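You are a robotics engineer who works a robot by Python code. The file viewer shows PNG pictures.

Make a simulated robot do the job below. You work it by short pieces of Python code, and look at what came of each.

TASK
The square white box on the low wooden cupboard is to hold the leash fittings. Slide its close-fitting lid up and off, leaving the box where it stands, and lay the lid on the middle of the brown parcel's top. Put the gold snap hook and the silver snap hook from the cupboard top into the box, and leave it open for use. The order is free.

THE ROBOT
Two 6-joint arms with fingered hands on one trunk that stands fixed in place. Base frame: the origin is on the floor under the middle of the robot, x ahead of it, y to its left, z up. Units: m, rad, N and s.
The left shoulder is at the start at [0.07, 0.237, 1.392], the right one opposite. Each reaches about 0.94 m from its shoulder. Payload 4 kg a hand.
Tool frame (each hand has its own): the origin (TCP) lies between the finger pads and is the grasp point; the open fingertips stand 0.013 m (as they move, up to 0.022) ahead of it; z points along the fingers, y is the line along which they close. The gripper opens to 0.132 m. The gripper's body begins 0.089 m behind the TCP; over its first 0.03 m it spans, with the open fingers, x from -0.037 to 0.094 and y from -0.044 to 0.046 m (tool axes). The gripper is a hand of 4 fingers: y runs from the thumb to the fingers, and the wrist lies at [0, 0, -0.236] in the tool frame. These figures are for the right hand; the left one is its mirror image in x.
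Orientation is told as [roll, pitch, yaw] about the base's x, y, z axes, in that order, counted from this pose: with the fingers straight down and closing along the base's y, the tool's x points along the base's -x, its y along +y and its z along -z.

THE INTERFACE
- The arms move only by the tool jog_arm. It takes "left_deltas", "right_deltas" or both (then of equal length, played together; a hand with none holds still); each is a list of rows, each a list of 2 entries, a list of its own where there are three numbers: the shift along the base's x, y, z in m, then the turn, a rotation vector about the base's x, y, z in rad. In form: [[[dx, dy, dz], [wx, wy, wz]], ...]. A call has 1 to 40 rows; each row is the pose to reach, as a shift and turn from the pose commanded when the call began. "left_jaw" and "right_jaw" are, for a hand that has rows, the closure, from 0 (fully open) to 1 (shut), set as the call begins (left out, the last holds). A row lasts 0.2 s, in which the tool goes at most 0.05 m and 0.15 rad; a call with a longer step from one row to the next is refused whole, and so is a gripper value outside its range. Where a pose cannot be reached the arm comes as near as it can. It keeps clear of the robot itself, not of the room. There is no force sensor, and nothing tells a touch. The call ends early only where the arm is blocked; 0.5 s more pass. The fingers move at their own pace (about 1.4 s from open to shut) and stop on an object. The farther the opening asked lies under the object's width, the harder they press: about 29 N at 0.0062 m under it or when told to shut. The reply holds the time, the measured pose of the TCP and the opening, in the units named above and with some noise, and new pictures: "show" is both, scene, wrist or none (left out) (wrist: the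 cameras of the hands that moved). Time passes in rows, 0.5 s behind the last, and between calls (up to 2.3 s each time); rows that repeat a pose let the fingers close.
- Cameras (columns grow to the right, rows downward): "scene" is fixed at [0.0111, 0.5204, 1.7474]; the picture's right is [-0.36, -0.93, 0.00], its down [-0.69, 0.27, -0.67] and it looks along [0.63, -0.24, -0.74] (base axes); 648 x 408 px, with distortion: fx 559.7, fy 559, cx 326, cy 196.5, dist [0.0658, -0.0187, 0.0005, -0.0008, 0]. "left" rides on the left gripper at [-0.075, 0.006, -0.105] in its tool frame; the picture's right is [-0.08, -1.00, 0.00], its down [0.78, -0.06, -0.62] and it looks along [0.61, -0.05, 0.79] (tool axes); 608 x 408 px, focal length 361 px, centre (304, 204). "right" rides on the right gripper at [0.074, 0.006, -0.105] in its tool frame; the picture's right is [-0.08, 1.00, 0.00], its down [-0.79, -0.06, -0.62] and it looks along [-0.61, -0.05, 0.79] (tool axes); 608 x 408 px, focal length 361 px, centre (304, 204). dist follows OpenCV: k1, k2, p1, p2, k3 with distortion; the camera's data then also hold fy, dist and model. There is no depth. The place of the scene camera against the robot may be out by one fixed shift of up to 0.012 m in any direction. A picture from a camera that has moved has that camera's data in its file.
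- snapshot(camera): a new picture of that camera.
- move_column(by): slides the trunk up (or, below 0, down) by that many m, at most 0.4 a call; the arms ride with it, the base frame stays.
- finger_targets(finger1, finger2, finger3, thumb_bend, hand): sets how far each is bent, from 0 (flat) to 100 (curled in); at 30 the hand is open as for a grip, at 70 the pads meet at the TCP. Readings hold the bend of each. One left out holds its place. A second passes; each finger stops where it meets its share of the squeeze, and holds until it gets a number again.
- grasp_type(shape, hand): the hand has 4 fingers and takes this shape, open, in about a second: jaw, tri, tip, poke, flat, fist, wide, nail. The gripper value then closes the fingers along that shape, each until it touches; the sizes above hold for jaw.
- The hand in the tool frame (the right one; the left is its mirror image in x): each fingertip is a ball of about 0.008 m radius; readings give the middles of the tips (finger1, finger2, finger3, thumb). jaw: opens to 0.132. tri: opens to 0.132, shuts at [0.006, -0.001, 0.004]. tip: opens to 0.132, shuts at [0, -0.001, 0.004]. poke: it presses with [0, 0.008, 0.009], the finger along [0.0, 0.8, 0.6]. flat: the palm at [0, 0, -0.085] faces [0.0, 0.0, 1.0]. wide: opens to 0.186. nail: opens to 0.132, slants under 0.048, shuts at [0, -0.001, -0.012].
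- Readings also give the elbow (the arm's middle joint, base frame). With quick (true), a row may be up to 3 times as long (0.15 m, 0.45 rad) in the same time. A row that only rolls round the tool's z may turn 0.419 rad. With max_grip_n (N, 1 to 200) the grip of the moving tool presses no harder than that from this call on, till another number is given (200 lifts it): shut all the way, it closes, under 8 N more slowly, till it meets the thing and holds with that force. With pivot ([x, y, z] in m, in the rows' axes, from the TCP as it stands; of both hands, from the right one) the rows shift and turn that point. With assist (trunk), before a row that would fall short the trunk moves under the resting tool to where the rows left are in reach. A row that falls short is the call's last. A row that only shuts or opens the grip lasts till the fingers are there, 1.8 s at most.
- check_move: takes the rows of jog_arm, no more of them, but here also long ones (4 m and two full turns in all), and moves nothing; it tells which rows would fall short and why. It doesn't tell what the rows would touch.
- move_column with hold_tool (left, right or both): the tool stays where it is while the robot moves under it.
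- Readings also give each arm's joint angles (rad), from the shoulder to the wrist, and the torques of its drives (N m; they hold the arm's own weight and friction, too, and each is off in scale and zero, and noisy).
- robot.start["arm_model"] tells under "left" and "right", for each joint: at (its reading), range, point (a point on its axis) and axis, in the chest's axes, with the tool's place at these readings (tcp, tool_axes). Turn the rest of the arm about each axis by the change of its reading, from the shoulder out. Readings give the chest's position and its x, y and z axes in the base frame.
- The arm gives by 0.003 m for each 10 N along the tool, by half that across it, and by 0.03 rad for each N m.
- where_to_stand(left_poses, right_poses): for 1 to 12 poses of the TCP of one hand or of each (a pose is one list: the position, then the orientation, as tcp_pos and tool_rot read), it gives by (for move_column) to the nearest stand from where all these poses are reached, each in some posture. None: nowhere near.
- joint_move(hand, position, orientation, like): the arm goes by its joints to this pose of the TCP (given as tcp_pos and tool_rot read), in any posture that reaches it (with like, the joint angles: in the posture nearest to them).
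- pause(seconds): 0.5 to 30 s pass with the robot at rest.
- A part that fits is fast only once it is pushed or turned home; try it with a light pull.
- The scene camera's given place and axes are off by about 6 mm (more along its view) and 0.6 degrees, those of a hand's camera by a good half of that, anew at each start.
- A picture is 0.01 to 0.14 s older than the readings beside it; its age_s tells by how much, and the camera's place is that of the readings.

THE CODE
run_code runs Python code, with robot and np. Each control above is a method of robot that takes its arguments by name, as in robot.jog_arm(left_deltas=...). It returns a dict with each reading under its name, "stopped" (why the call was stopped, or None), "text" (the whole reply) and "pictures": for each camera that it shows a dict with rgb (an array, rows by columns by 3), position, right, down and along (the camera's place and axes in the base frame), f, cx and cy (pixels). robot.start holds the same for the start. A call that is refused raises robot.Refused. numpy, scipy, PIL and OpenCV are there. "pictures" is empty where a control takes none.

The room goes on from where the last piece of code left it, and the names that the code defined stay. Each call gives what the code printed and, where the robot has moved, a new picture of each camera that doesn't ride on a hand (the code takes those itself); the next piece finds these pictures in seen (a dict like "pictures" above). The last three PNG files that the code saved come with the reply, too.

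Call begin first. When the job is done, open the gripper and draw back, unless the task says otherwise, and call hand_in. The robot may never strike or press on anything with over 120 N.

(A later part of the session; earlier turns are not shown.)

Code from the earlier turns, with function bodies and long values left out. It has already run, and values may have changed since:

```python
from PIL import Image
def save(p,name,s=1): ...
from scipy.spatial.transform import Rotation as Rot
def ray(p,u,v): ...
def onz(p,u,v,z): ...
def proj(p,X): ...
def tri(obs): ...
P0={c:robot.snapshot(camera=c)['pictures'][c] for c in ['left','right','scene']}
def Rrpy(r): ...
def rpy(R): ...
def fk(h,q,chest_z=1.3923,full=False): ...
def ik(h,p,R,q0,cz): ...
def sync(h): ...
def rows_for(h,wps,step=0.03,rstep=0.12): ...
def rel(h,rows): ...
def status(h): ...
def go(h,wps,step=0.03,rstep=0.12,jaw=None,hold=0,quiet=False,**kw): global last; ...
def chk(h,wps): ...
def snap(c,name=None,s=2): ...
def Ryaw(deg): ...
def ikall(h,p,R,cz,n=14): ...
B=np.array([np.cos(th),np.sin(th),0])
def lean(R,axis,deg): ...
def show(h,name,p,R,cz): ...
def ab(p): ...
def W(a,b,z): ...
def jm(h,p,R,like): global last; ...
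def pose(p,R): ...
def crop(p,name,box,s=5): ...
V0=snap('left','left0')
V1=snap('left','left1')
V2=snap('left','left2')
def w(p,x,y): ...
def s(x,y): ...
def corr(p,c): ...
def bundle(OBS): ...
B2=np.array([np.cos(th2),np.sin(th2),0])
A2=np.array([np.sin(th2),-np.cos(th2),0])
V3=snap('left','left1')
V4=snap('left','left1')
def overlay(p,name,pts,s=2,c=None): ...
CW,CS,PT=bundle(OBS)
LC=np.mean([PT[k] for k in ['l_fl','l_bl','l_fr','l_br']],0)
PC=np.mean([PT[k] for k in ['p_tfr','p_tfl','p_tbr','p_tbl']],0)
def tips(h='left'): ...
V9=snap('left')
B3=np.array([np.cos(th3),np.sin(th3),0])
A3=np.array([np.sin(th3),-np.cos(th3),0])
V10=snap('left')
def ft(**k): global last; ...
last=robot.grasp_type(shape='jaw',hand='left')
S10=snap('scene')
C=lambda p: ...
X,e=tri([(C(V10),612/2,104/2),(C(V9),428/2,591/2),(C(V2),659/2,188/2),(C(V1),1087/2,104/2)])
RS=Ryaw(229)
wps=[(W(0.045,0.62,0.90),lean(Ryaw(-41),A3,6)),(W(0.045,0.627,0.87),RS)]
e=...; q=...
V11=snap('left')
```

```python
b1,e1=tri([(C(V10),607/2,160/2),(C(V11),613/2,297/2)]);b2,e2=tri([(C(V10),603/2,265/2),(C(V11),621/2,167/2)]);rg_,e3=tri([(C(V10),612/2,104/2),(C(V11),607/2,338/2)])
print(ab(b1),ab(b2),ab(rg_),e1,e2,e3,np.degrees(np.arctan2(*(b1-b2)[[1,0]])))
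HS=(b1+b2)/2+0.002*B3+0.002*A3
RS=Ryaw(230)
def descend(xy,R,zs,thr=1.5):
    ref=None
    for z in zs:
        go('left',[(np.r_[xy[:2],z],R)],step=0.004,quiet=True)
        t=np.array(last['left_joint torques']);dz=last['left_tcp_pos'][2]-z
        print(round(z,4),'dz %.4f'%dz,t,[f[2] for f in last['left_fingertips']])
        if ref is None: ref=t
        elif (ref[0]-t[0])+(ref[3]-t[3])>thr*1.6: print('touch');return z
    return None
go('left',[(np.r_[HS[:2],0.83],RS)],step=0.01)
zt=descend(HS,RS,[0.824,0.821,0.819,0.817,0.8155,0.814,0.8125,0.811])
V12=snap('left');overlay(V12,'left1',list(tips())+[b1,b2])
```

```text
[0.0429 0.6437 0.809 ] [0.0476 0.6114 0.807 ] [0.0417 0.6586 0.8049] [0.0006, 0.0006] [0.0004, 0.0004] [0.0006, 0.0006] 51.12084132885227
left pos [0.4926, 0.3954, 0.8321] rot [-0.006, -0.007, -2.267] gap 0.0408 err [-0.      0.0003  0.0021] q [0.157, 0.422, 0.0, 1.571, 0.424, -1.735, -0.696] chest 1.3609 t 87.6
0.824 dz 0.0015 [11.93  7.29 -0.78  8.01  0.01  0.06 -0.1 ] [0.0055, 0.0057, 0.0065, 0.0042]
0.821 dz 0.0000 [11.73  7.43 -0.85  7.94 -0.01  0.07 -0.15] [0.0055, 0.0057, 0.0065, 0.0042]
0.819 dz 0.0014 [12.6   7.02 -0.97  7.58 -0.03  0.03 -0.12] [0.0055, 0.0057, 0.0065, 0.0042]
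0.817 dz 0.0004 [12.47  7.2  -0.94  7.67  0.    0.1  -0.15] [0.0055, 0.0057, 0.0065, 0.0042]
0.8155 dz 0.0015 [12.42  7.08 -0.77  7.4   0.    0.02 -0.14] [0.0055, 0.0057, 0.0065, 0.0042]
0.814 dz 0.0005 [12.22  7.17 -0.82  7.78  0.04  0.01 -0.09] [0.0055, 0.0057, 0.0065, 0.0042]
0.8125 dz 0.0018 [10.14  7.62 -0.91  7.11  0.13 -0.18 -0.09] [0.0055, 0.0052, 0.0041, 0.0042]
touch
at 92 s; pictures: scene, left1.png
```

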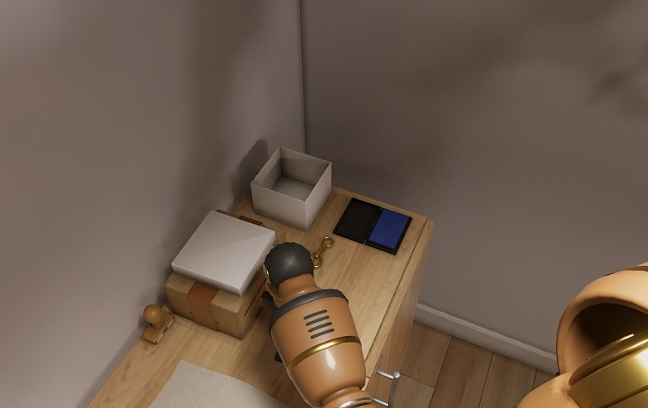

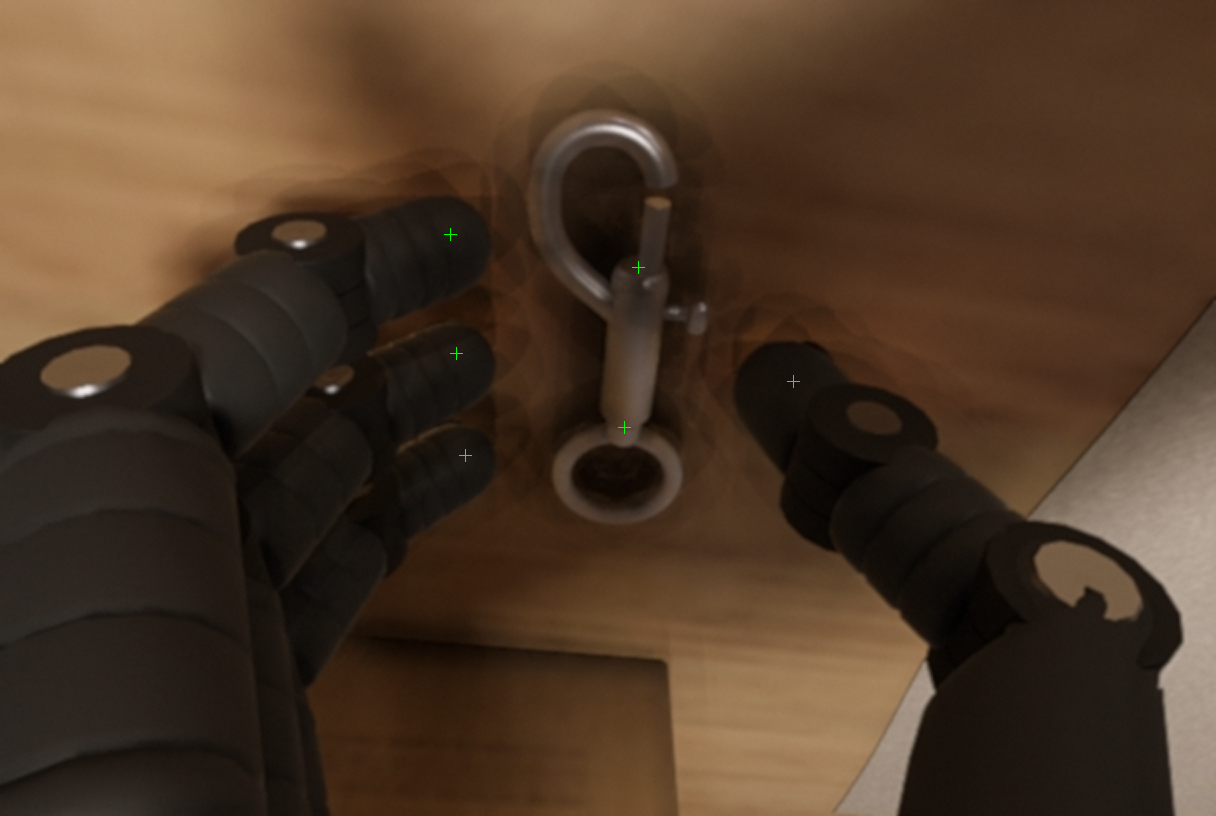

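```python
go('left',[(np.r_[HS[:2],0.8133],RS)],jaw=1.0,hold=7,max_grip_n=8)
print(last['left_fingertips'],last['left_bend'])
snap('left','left1')
go('left',[(np.r_[HS[:2],0.830],RS)],step=0.004,hold=2)
print(last['left_fingertips'],last['left_bend'])
snap('left','left2');
```

```text
left pos [0.4926, 0.3957, 0.8147] rot [-0.004, -0.005, -2.267] gap 0.0098 err [-0.      0.0006  0.0014] q [0.157, 0.407, 0.0, 1.529, 0.405, -1.695, -0.714] chest 1.3609 t 94.0
[[-0.0225, 0.016, 0.0044], [0.0001, 0.0091, 0.0053], [0.0234, 0.0113, 0.0049], [-0.0003, -0.0131, 0.0031]] [66.0, 70.0, 68.0, 67.0]
left pos [0.4921, 0.3953, 0.8314] rot [-0.006, -0.006, -2.267] gap 0.0001 err [-0.0005  0.0002  0.0014] q [0.157, 0.421, 0.0, 1.573, 0.422, -1.737, -0.696] chest 1.3609 t 95.9
[[-0.0227, 0.0058, 0.0048], [-0.0006, 0.0071, 0.0058], [0.0234, 0.0033, 0.0045], [-0.0005, -0.0068, 0.0041]] [71.0, 70.0, 72.0, 70.0]
at 96 s; pictures: scene, left1.png, left2.png
```

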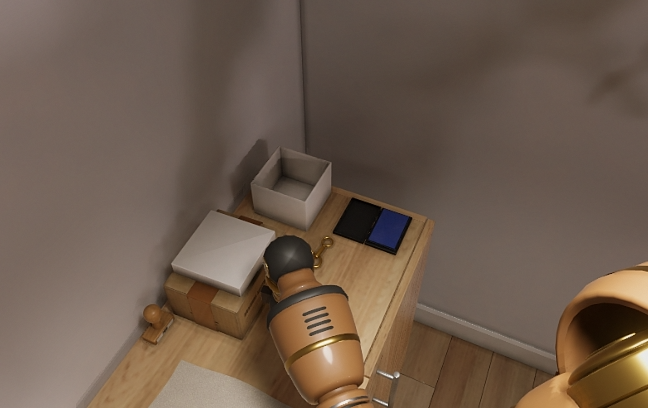

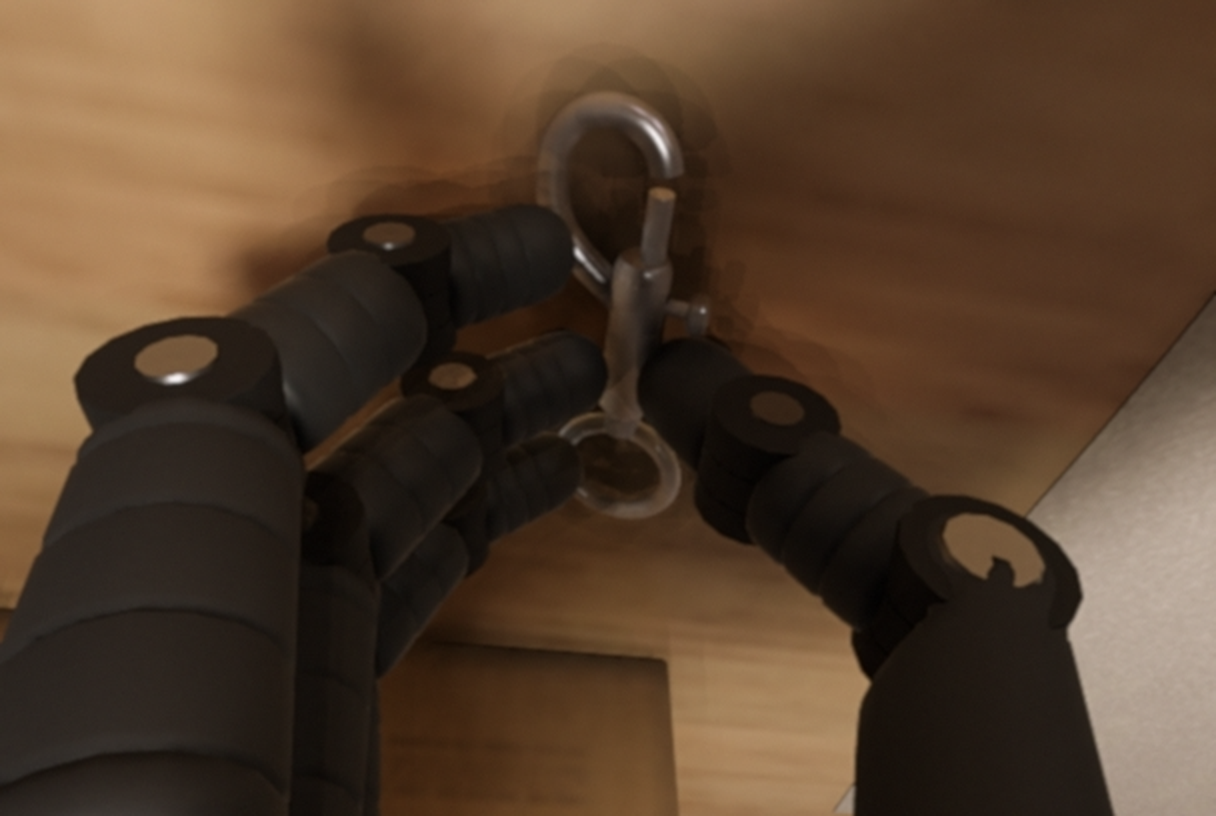

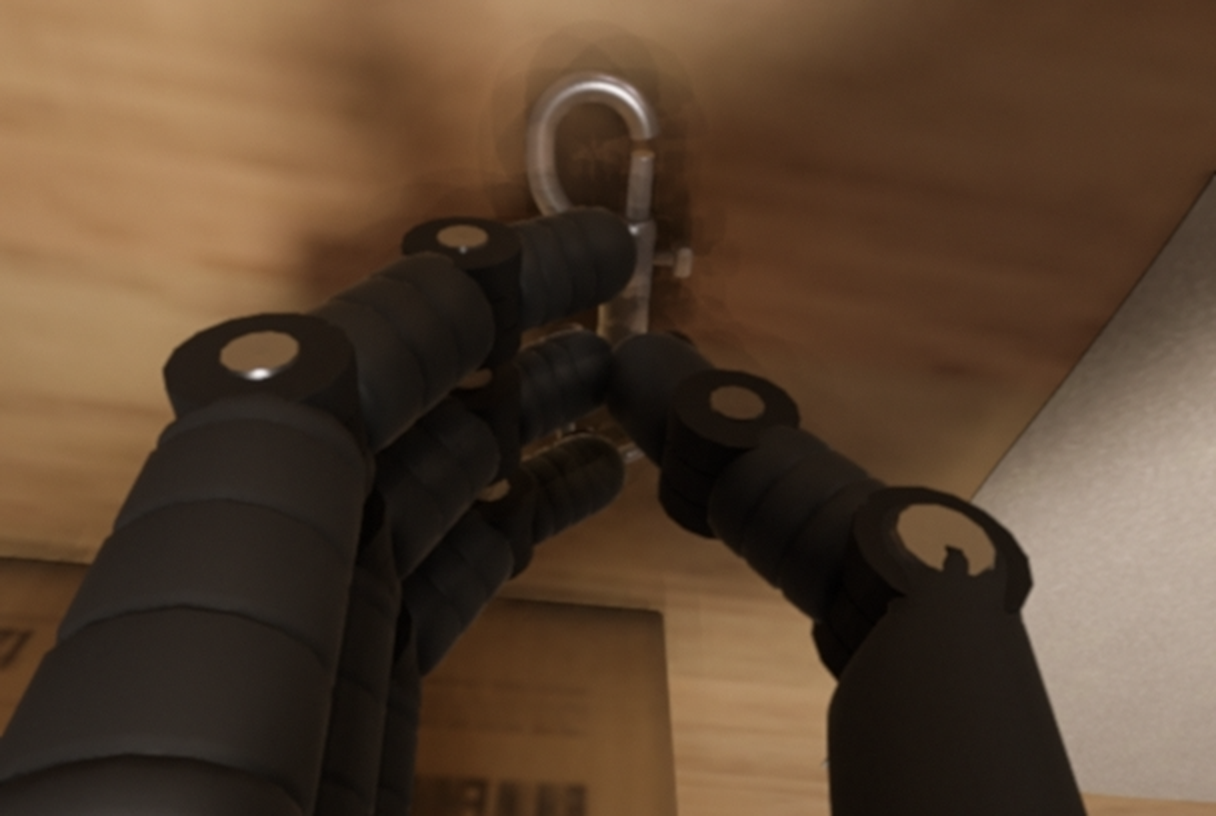

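```python
go('left',[(np.r_[HS[:2],0.86],RS)],step=0.01,max_grip_n=200)
last=robot.grasp_type(shape='nail',hand='left')
go('left',[(None,None)],jaw=0.83,hold=3)
print(last['left_fingertips'],last['left_bend'],last['left_finger_gap'])
V13=snap('left');overlay(V13,'left1',list(tips())+[b1,b2])
pt,Rt=np.array(last['left_tcp_pos']),Rrpy(last['left_tool_rot'])
Vc=C(V13);CT=dict(Vc);CT['position']=Rt.T@(Vc['position']-pt)
for k in ['right','down','along']: CT[k]=Rt.T@Vc[k]
def onx(x,y,X):
    o,d=ray(CT,x/2,y/2);return (o+d*(X-o[0])/d[0]).round(4)
print('cam',CT['position'])
print('f1 DIP',[onx(*u,-0.031) for u in [(62,235),(178,222),(328,222),(318,232),(427,235),(584,261)]])
print('f1 PIP',[onx(*u,-0.032) for u in [(0,383),(77,369),(178,355),(105,365),(216,353),(354,355)]])
print('nail f2 DIP',onx(323,402,-0.008),'PIP',onx(125,530,-0.009))
print('nail thumb IP',onx(906,432,-0.010),'MCP',onx(1137,600,-0.012))
```

```text
left pos [0.4932, 0.3959, 0.861] rot [-0.004, -0.006, -2.267] gap 0.0001 err [0.0006 0.0008 0.001 ] q [0.168, 0.45, 0.0, 1.641, 0.459, -1.806, -0.665] chest 1.3609 t 97.0
left pos [0.4932, 0.3959, 0.8609] rot [-0.006, -0.006, -2.267] gap 0.0226 err [0.0006 0.0008 0.0009] q [0.168, 0.45, 0.0, 1.639, 0.457, -1.806, -0.665] chest 1.3609 t 101.4
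[[-0.0231, 0.1018, -0.011], [0.0003, 0.0191, -0.0107], [0.0229, 0.102, -0.0121], [0.0003, -0.0214, -0.0124]] [2.0, 69.0, 2.0, 52.0] 0.0226
cam [-0.0734  0.0059 -0.1008]
f1 DIP [array([-0.031 ,  0.0703, -0.0181]), array([-0.031 ,  0.0592, -0.012 ]), array([-0.031 ,  0.0411, -0.0086]), array([-0.031 ,  0.0414, -0.0119]), array([-0.031 ,  0.0275, -0.0103]), array([-0.031 ,  0.0063, -0.0145])]
f1 PIP [array([-0.032 ,  0.057 , -0.0491]), array([-0.032 ,  0.052 , -0.0463]), array([-0.032 ,  0.0445, -0.043 ]), array([-0.032 ,  0.05  , -0.0454]), array([-0.032 ,  0.0412, -0.0422]), array([-0.032 ,  0.0283, -0.041 ])]
nail f2 DIP [-0.008   0.0422 -0.0186] PIP [-0.009   0.0556 -0.0452]
nail thumb IP [-0.01   -0.042  -0.0192] MCP [-0.012  -0.0578 -0.0495]
at 101 s; pictures: scene, left1.png
```

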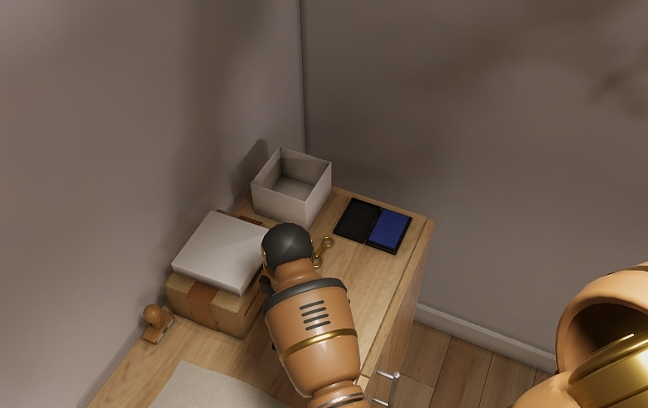

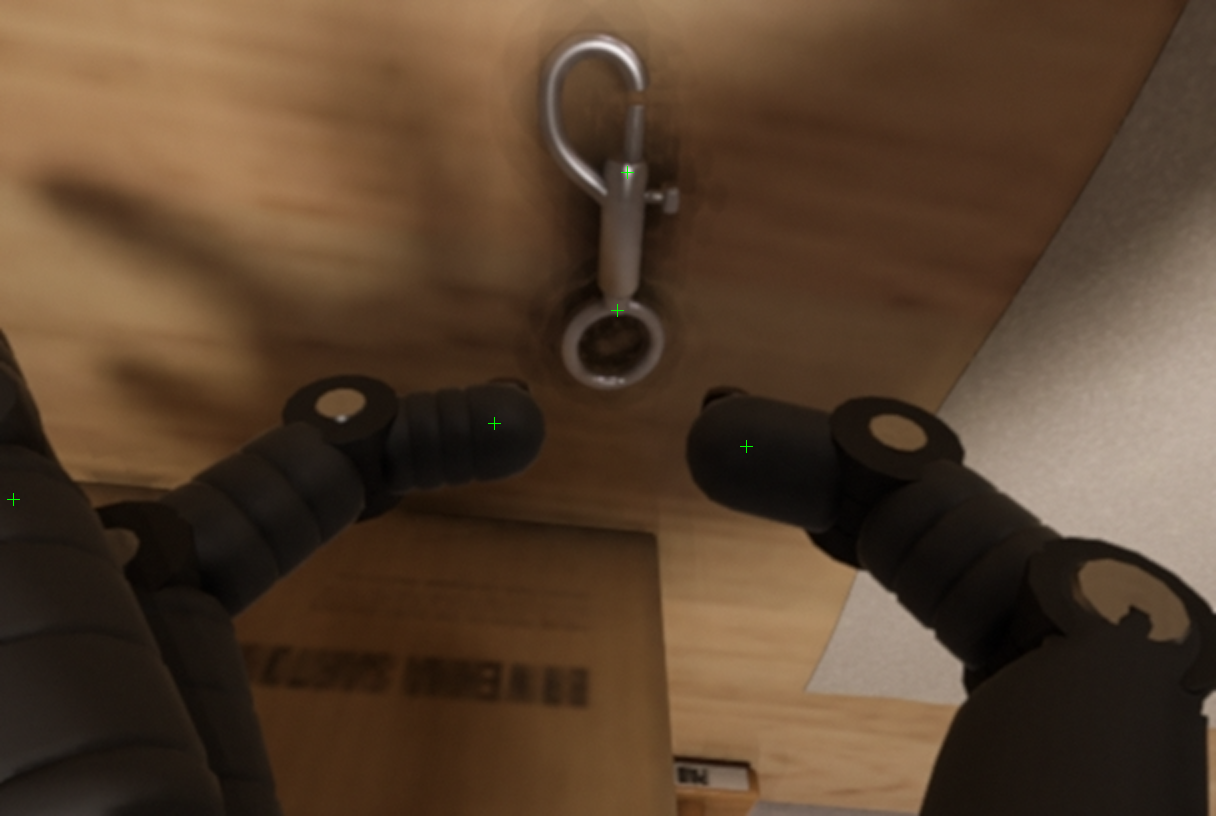

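```python
from scipy.optimize import minimize
Sx=snap('scene');crop(Sx,'scene2',(235,135,345,245),9)
def caps(pts,rs,n=6):
    o=[]
    for (p,r),(q,s_) in zip(zip(pts,rs),zip(pts[1:],rs[1:])):
        for t in np.linspace(0,1,n): o.append(np.r_[np.array(p)*(1-t)+np.array(q)*t,r*(1-t)+s_*t])
    return o
def handmodel(mode):
    o=[]
    for d in [0,0.005]:
        o+=caps([(0,0.013+1.4*d,-0.011),(0,0.035+1.4*d,-0.017),(0,0.051+d,-0.044),(0,0.031,-0.088)],[.008,.009,.0105,.011])
        o+=caps([(0,-0.015-1.4*d,-0.012),(0,-0.036-1.4*d,-0.018),(0,-0.054-d,-0.049),(0,-0.028,-0.09)],[.010,.011,.0125,.014])
    for x in [-0.023,0.023]:
        if mode=='splay': o+=caps([(x,0.1018,-0.0115),(x,0.063,-0.054),(x,0.031,-0.088)],[.009,.0105,.011],10)
        elif mode=='t54': o+=caps([(x,0.031,0.012),(x,0.041,-0.0086),(x,0.0445,-0.043),(x,0.031,-0.088)],[.009,.009,.0105,.011])
        elif mode=='t62': o+=caps([(x,0.018,0.010),(x,0.032,-0.009),(x,0.040,-0.042),(x,0.031,-0.088)],[.009,.009,.0105,.011])
    for x in np.linspace(-0.023,0.023,4):
        for y in np.linspace(-0.031,0.031,5):
            for z in [-0.102,-0.114,-0.126]: o.append([x,y,z,0.015])
    o+=caps([(0,0,-0.14),(0,0,-0.24)],[.036,.04])
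    o+=caps([(-0.03,0.006,-0.115),(-0.078,0.006,-0.108)],[.008,.019])
    o+=caps([(0.03,0,-0.115),(0.042,0,-0.115)],[.013,.013])
    return np.array(o,float)
HK=np.array([[x,y,-0.008,0.004] for x in [-0.042,-0.03,0,0.03,0.042] for y in ([-0.013,0.015] if abs(x)==0.03 else [0])])
BC=np.r_[LC[:2],0]+0.0005*A2;HW=0.0635;WT=0.0022;ZR=0.900;ZF=0.804
def clear(P,r):
    d=P-BC;a=np.abs(d@A2);b=np.abs(d@B2);m=np.maximum(a,b)
    out=np.hypot(np.maximum(a-HW-WT,0),np.maximum(b-HW-WT,0))
    h=np.where(m>HW,out,np.maximum(HW-WT-m,0))
    dw=np.hypot(h,np.maximum(P[:,2]-ZR,0))
    dw=np.where((m>HW-WT)&(P[:,2]<ZR)&(out==0),0,dw)
    fl=P[:,2]-ZF
    wall=0.915-P@B
    dp=P-PC;pa=np.abs(dp@A2)-0.1;pb=np.abs(dp@B2)-0.078;par=np.sqrt(np.maximum(pa,0)**2+np.maximum(pb,0)**2+np.maximum(P[:,2]-0.93,0)**2)
    return np.minimum(np.minimum(dw,fl),np.minimum(wall,par))-r
def unpack(x): return x[:3],Rot.from_rotvec(x[3:]).as_matrix()
def optimise(mode,yaw,roll,margin=0.005,reach=0.68):
    H=handmodel(mode);M=np.r_[H,HK]
    Ri=Ryaw(yaw);Ri=Ri@Rot.from_rotvec([np.radians(roll),0,0]).as_matrix()
    def st(x):
        R=Rot.from_rotvec(x[3:]).as_matrix()@Ri;return x[:3]*0.1,R
    def con(x):
        p,R=st(x);P=p+M[:,:3]@R.T;wr=p-0.236*R[:,2]
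        hk=P[len(H):]-BC
        return np.r_[(clear(P,M[:,3])-margin)*10,(reach-np.hypot(wr[0]-0.07,wr[1]-0.237))*10,(0.054-np.abs(hk@A2))*10,(0.054-np.abs(hk@B2))*10]
    f=lambda x:(st(x)[0]+st(x)[1]@[0,0,-0.008])[2]*10+0.01*(x[3:]@x[3:])
    x=np.r_[BC[:2]*10,9.4,0,0,0]
    for it in range(8):
        s_=minimize(f,x,constraints=dict(type='ineq',fun=con),method='SLSQP',bounds=[(v-d,v+d) for v,d in zip(x,[.15,.15,.15,.2,.2,.2])],options=dict(maxiter=30));x=s_.x
    p,R=st(x);return p,R,con(x).min()/10
RES={}
for mode in ['splay','t54']:
    for yaw in range(0,360,45):
        p,R,c=optimise(mode,yaw,0)
        hk=(p+HK[:,:3]@R.T)[:,2]
        RES[mode,yaw]=(p,R)
        print(mode,yaw,'com above floor %.3f low %.3f viol %.4f'%(hk.mean()-ZF-0.004,hk.min()-ZF-0.004,c),'rpy',np.degrees(rpy(R)).round(),'z',R[:,2].round(2),'off',(p-BC)@A2,(p-BC)@B2)
```

```text
splay 0 com above floor 0.051 low 0.036 viol -0.0000 rpy [ 24. -19. -12.] z [ 0.37  0.34 -0.86] off -0.013985232972414555 0.02219963669619676
splay 45 com above floor 0.051 low 0.036 viol -0.0000 rpy [ 24. -19. -12.] z [ 0.37  0.34 -0.86] off -0.013985231095645789 0.022199636469169517
splay 90 com above floor 0.084 low 0.056 viol -0.0000 rpy [  2. -41.  60.] z [ 0.3   0.59 -0.75] off -0.00897983733359137 -0.016867888827758883
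splay 135 com above floor 0.051 low 0.036 viol -0.0000 rpy [  24.   19. -163.] z [ 0.4  -0.31 -0.86] off 0.024611108148352084 -0.015579075712275904
splay 180 com above floor 0.051 low 0.036 viol -0.0000 rpy [  24.   19. -163.] z [ 0.4  -0.31 -0.86] off 0.024611108313974776 -0.01557897561690468
splay 225 com above floor 0.049 low 0.036 viol -0.0000 rpy [ 25.  16. -90.] z [ 0.43  0.24 -0.87] off 0.013158297387662601 0.014335903654771068
splay 270 com above floor 0.041 low 0.033 viol -0.0000 rpy [ 30.   1. -94.] z [ 0.5  -0.01 -0.86] off 0.025373727275568008 0.023545537080162215
splay 315 com above floor 0.051 low 0.036 viol -0.0000 rpy [ 24. -19. -12.] z [ 0.37  0.34 -0.86] off -0.013985230722690895 0.022199636489934303
t54 0 com above floor 0.054 low 0.036 viol -0.0000 rpy [-12. -26.   5.] z [ 0.45 -0.17 -0.88] off 0.023544875859037896 0.004519434751581462
t54 45 com above floor 0.082 low 0.060 viol -0.0000 rpy [ -6. -30.  58.] z [ 0.36  0.37 -0.86] off 0.0015663109520816783 0.002475839455903856
t54 90 com above floor 0.042 low 0.035 viol -0.0000 rpy [-27.   0.  97.] z [ 0.46  0.05 -0.89] off 0.013698138126486674 0.02082098388165564
t54 135 com above floor 0.083 low 0.064 viol 0.0000 rpy [-12.  28. 122.] z [ 0.42 -0.28 -0.86] off 0.0008409793802238649 0.007228996951656807
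t54 180 com above floor 0.056 low 0.040 viol -0.0000 rpy [ -9.  24. 173.] z [ 0.42  0.1  -0.9 ] off 0.0028636336446963696 0.018769267840328667
t54 225 com above floor 0.058 low 0.040 viol -0.0000 rpy [-11.  25. 179.] z [ 0.42  0.18 -0.89] off 0.0033659566037484105 0.0216143808227899
t54 270 com above floor 0.084 low 0.077 viol -0.0000 rpy [ 23.   3. -90.] z [ 0.4   0.04 -0.92] off 0.006613381740807591 0.007627971197853775
t54 315 com above floor 0.054 low 0.036 viol -0.0000 rpy [-12. -26.   5.] z [ 0.45 -0.17 -0.88] off 0.023544876395137564 0.004519434475541073
at 101 s; pictures: scene2.png
```

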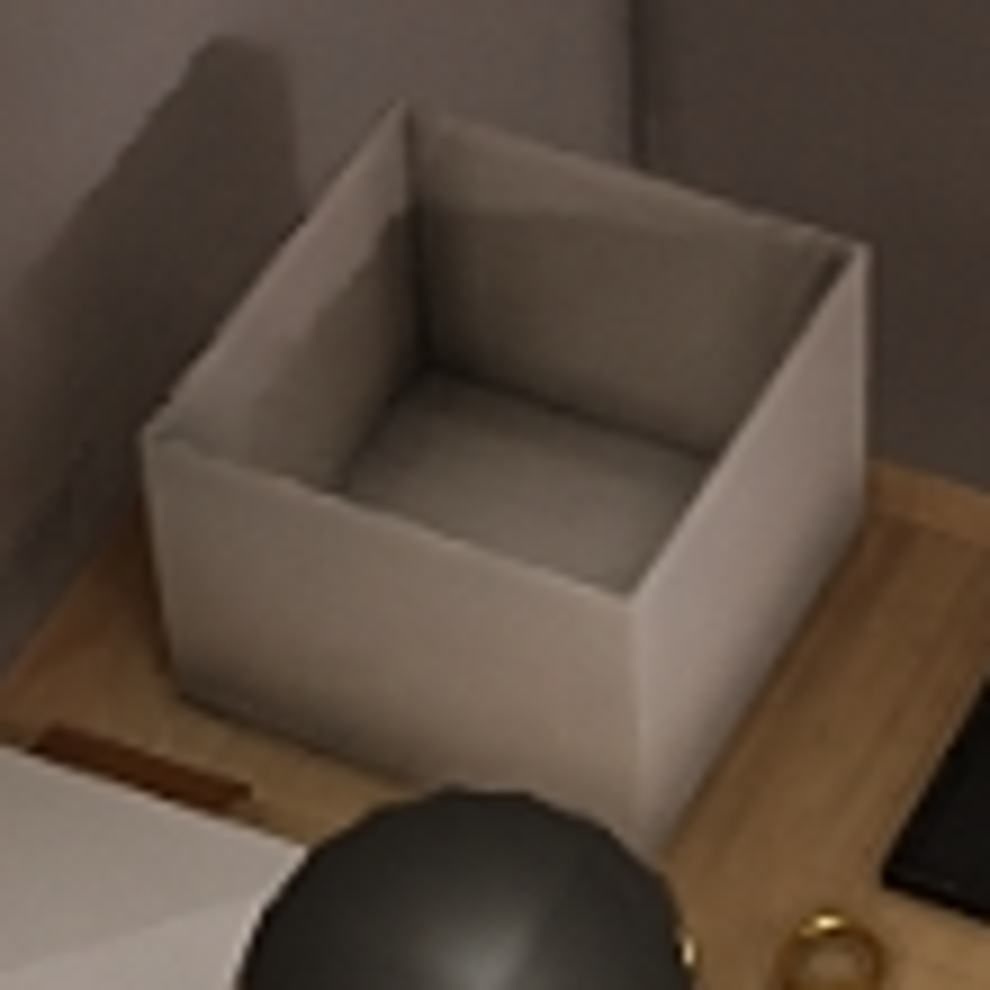

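```python
rim=np.array([onz(C(Sx),235+x/9,135+y/9,0.900) for x,y in [(403,100),(870,245),(632,600),(143,433)]])
print([ab(r) for r in rim],ab(rim.mean(0)),[np.linalg.norm(rim[i]-rim[i-1]).round(4) for i in range(4)])
print(tri([(C(Sx),235+143/9,135+433/9),(C(V9),1146/2,221/2)]),tri([(C(Sx),235+632/9,135+600/9),(C(V9),1068/2,575/2)]))
# room corner: vertical line seen by two cameras
L=[]
for p,u,v in [(P0['scene'],603/2,10),(P0['scene'],612/2,295/2),(V4,895/2,201/2),(V4,1216/2,117/2),(V3,1126/2,96/2),(V0,490/2,3),(V0,220/2,300/2)]:
    o,d=ray(C(p),u,v);n=np.array([-d[1],d[0]]);n/=np.linalg.norm(n);L.append((n,n@o[:2]))
cx=np.linalg.lstsq(np.array([l[0] for l in L]),np.array([l[1] for l in L]),rcond=None)[0];print('corner',cx,ab(np.r_[cx,0]),[round(l[0]@cx-l[1],4) for l in L])
print('back edge',[ab(onz(C(V9),x/2,y/2,0.8005)) for x,y in [(0,28),(400,73)]],[ab(onz(C(V4),x/2,y/2,0.8005)) for x,y in [(200,5),(848,58)]])
print('front edge',[ab(onz(C(V3),x/2,y/2,0.8005)) for x,y in [(200,797),(880,815)]])
HS=(b1+b2)/2+0.001*B3-0.0005*A3
go('left',[(np.r_[HS[:2],0.815],RS)],step=0.01)
V14=snap('left');overlay(V14,'left1',list(tips())+[b1,b2])
```

```text
[array([0.4186, 0.8686, 0.9   ]), array([0.424, 0.741, 0.9  ]), array([0.2947, 0.7385, 0.9   ]), array([0.2902, 0.8659, 0.9   ])] [0.3569 0.8035 0.9   ] [np.float64(0.1284), np.float64(0.1277), np.float64(0.1293), np.float64(0.1274)]
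(array([0.834 , 0.378 , 0.8968]), [0.0003, 0.0003]) (array([0.7397, 0.2887, 0.9016]), [0.0001, 0.0001])
corner [1.1449 0.153 ] [0.6689 0.9417 0.    ] [np.float64(0.0015), np.float64(0.0021), np.float64(-0.0019), np.float64(-0.0009), np.float64(0.0005), np.float64(0.0004), np.float64(-0.0019)]
back edge [array([-0.172 ,  0.8943,  0.8005]), array([0.0043, 0.901 , 0.8005])] [array([0.1905, 0.9084, 0.8005]), array([0.439 , 0.9181, 0.8005])]
front edge [array([0.1094, 0.4887, 0.8005]), array([0.4496, 0.5072, 0.8005])]
left pos [0.4907, 0.3993, 0.8165] rot [-0.006, -0.006, -2.267] gap 0.0225 err [0.0006 0.0033 0.0015] q [0.148, 0.415, 0.0, 1.539, 0.414, -1.698, -0.709] chest 1.3609 t 102.8
at 103 s; pictures: scene, left1.png
```

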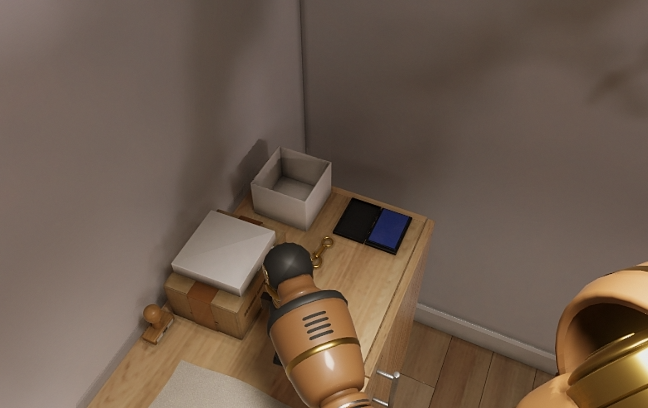

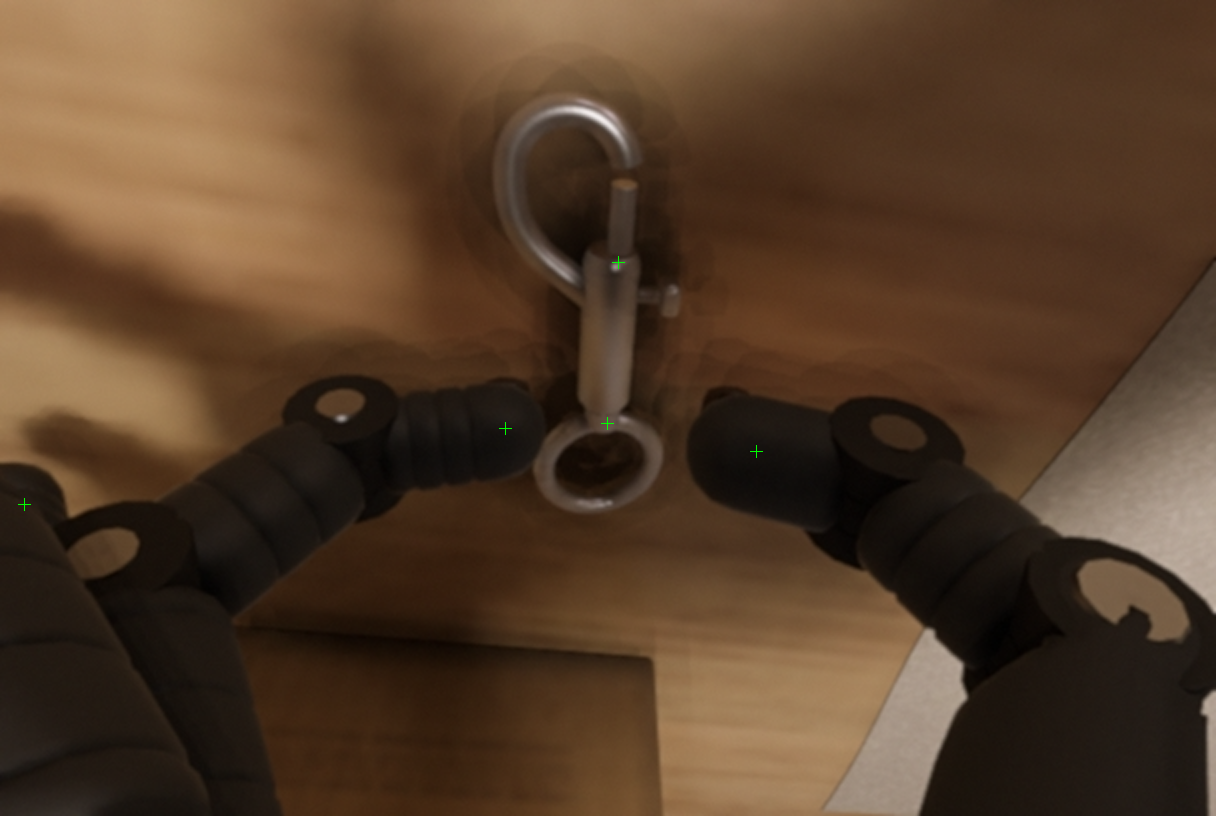

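```python
HS=HS+0.001*A3-0.001*B3
zt=descend(HS,RS,[0.808,0.804,0.802,0.8005,0.799,0.7975,0.796,0.7945])
status('left')
V14=snap('left');overlay(V14,'left1',list(tips())+[b1,b2])
```

```text
0.808 dz 0.0010 [12.5   6.98 -0.89  7.57 -0.04  0.08 -0.14] [-0.0123, -0.0107, -0.0121, -0.0124]
0.804 dz 0.0014 [11.87  7.25 -0.83  7.94  0.    0.09 -0.13] [-0.0123, -0.0107, -0.0121, -0.0124]
0.802 dz 0.0013 [12.34  6.97 -0.82  7.71  0.01  0.08 -0.12] [-0.0123, -0.0107, -0.0121, -0.0124]
0.8005 dz 0.0003 [12.23  6.9  -0.94  7.87  0.02  0.08 -0.13] [-0.0123, -0.0107, -0.0121, -0.0124]
0.799 dz 0.0006 [12.23  7.08 -0.98  7.82  0.03  0.08 -0.11] [-0.0123, -0.0107, -0.0121, -0.0124]
0.7975 dz 0.0002 [11.88  7.83 -0.86  7.93  0.11  0.11 -0.13] [-0.0123, -0.0107, -0.0121, -0.0124]
0.796 dz 0.0020 [12.37  6.97 -0.83  7.95  0.02  0.07 -0.14] [-0.0123, -0.0107, -0.0121, -0.0124]
0.7945 dz 0.0030 [11.63  6.55 -0.8   6.89  0.    0.26 -0.18] [-0.0123, -0.0107, -0.0121, -0.0124]
left pos [0.4916, 0.3958, 0.7975] rot [-0.005, -0.005, -2.267] gap 0.0226 err [0.0014 0.0012 0.003 ] q [0.148, 0.391, 0.0, 1.487, 0.389, -1.649, -0.728] chest 1.361 t 107.1
at 107 s; pictures: scene, left1.png
```

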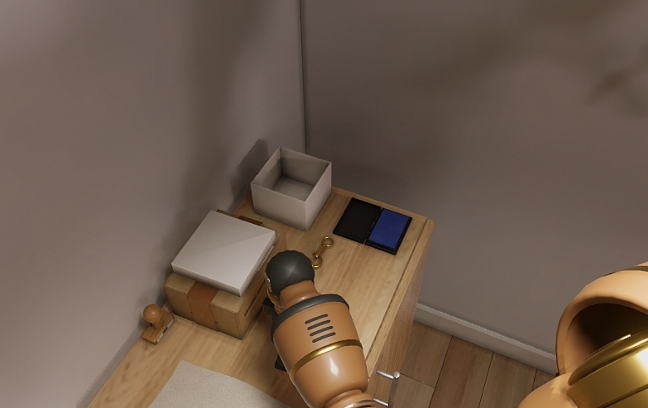

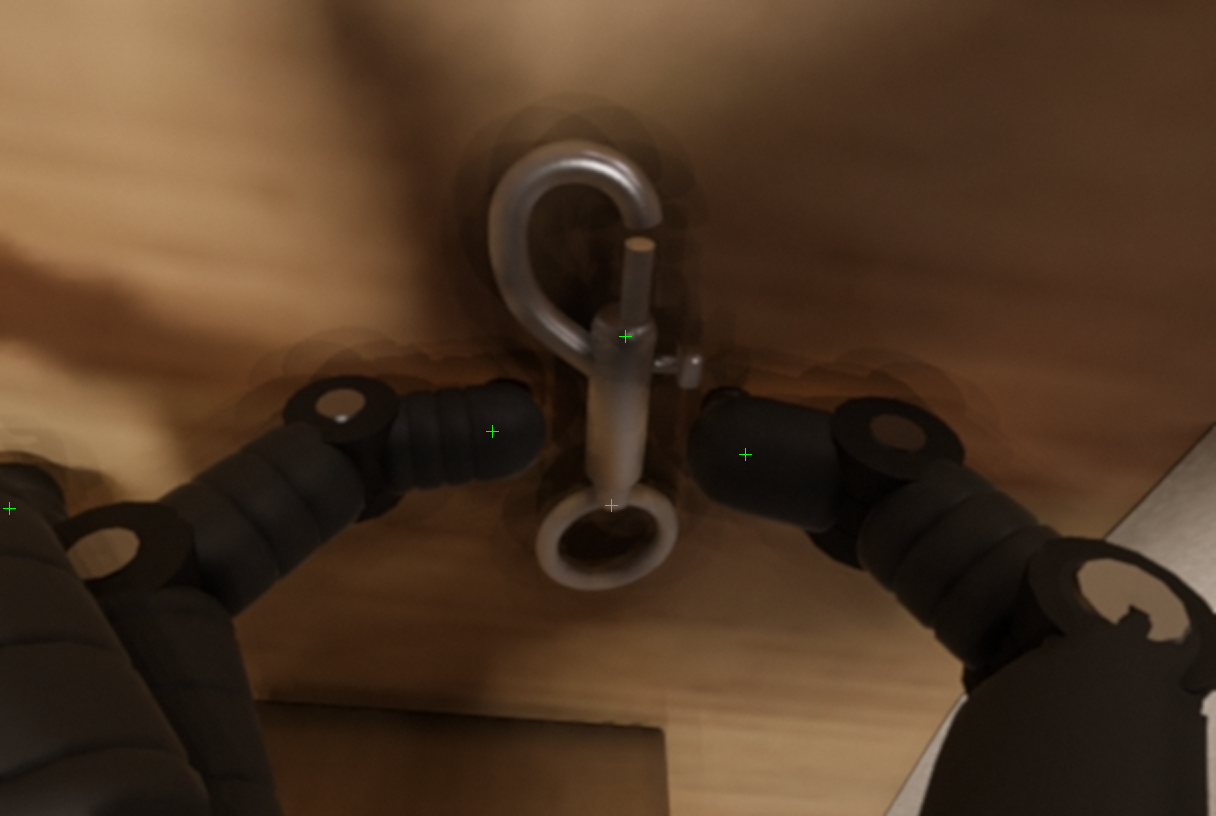

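```python
go('left',[(None,None)],jaw=1.0,hold=6,max_grip_n=5)
print(last['left_fingertips'],last['left_bend'])
snap('left','left1')
go('left',[(np.r_[HS[:2],0.8265],RS)],step=0.008,hold=2)
print(last['left_fingertips'],last['left_bend'])
snap('left','left2');
```

```text
left pos [0.4917, 0.3944, 0.798] rot [0.014, -0.005, -2.26] gap 0.0055 err [ 0.0015 -0.0002  0.0035] q [0.143, 0.396, 0.0, 1.494, 0.405, -1.637, -0.717] chest 1.361 t 109.0
[[-0.0232, 0.0984, -0.0081], [0.0006, 0.0093, -0.0109], [0.0229, 0.0984, -0.0076], [0.0001, -0.0136, -0.0128]] [6.0, 74.0, 5.0, 89.0]
left pos [0.4911, 0.3955, 0.8278] rot [-0.002, -0.007, -2.259] gap 0.0 err [0.0009 0.0009 0.0013] q [0.148, 0.422, 0.0, 1.571, 0.426, -1.724, -0.688] chest 1.3609 t 110.7
[[-0.0229, 0.0973, -0.0063], [0.0001, 0.0052, -0.011], [0.0226, 0.0969, -0.0073], [0.0003, -0.0097, -0.0117]] [6.0, 76.0, 6.0, 88.0]
at 111 s; pictures: scene, left1.png, left2.png
```

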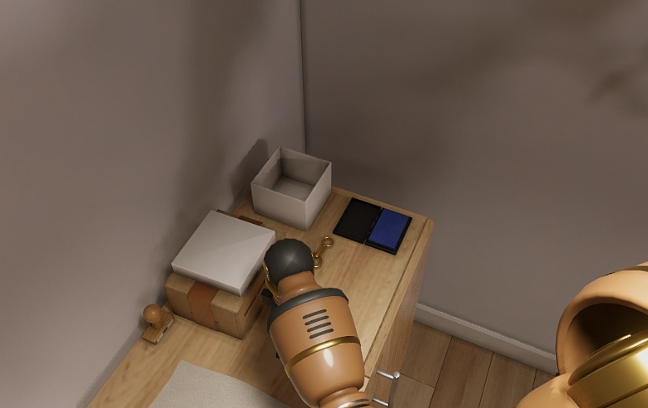

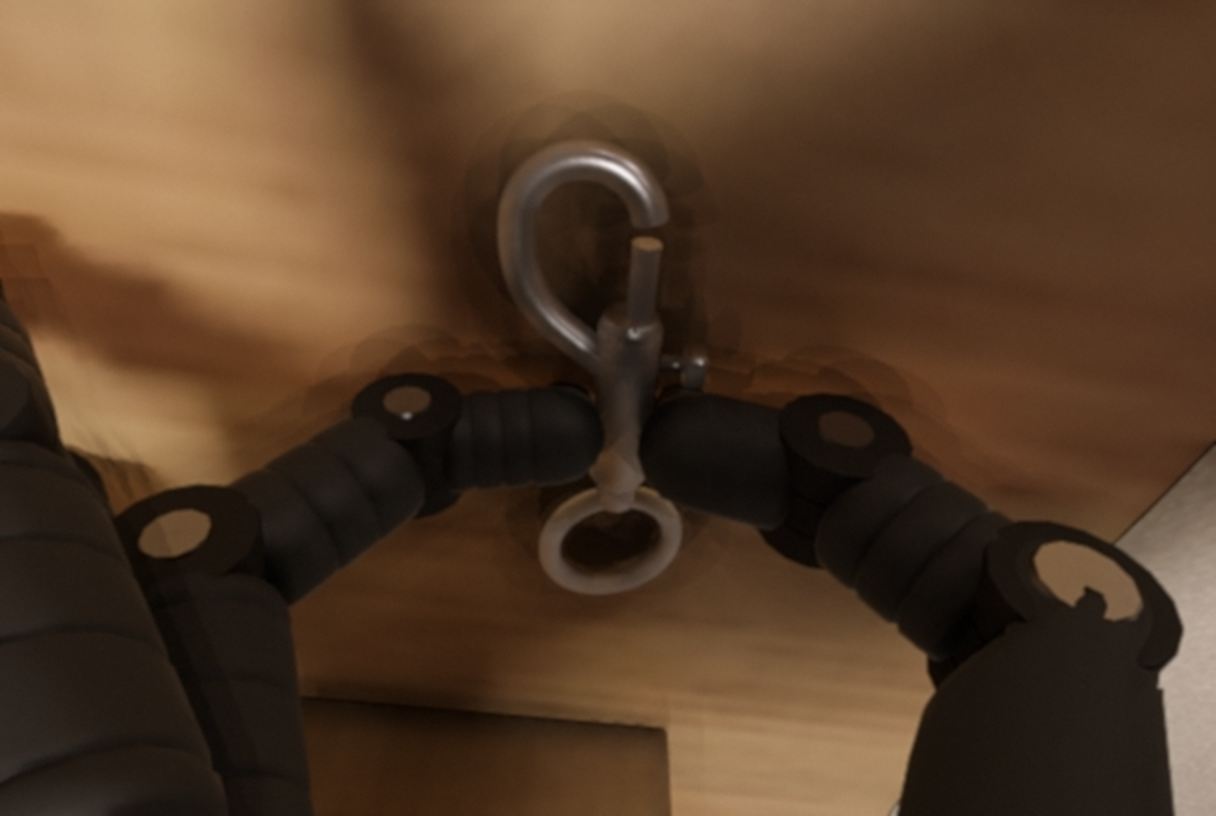

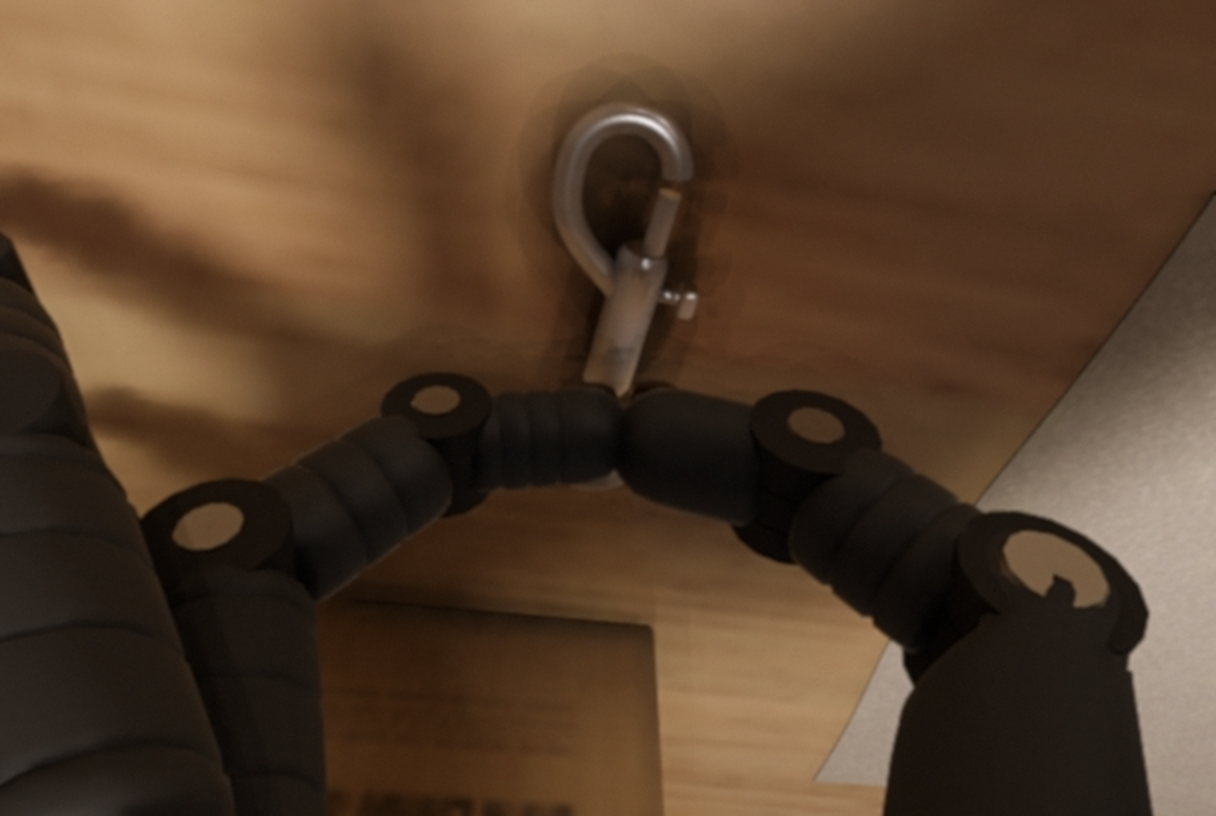

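```python
Vs=snap('left')
def zoom(p,name,box,s=8,gain=2.5):
    a=np.clip((p['rgb']/255.)**0.6*gain/2*255,0,255).astype(np.uint8)
    im=Image.fromarray(a).crop(box);im.resize((im.width*s,im.height*s),Image.BICUBIC).save(name+'.png')
go('left',[(np.r_[HS[:2],0.85],RS)],step=0.01,jaw=0.83,max_grip_n=200,hold=2)
print(last['left_fingertips'],last['left_bend'])
V15=snap('left');overlay(V15,'left1',list(tips())+[b1,b2])
zoom(V15,'left2',(220,160,400,280),6)
zoom(Vs,'left3',(220,160,400,280),6)
```

```text
left pos [0.491, 0.3957, 0.8524] rot [-0.002, -0.007, -2.259] gap 0.0221 err [0.0008 0.0011 0.0024] q [0.155, 0.447, 0.0, 1.628, 0.454, -1.782, -0.661] chest 1.3609 t 112.2
[[-0.0239, 0.1, -0.0098], [-0.0007, 0.0188, -0.0097], [0.0231, 0.1003, -0.01], [0.0002, -0.0207, -0.0129]] [3.0, 69.0, 3.0, 52.0]
at 112 s; pictures: scene, left1.png, left2.png, left3.png
```

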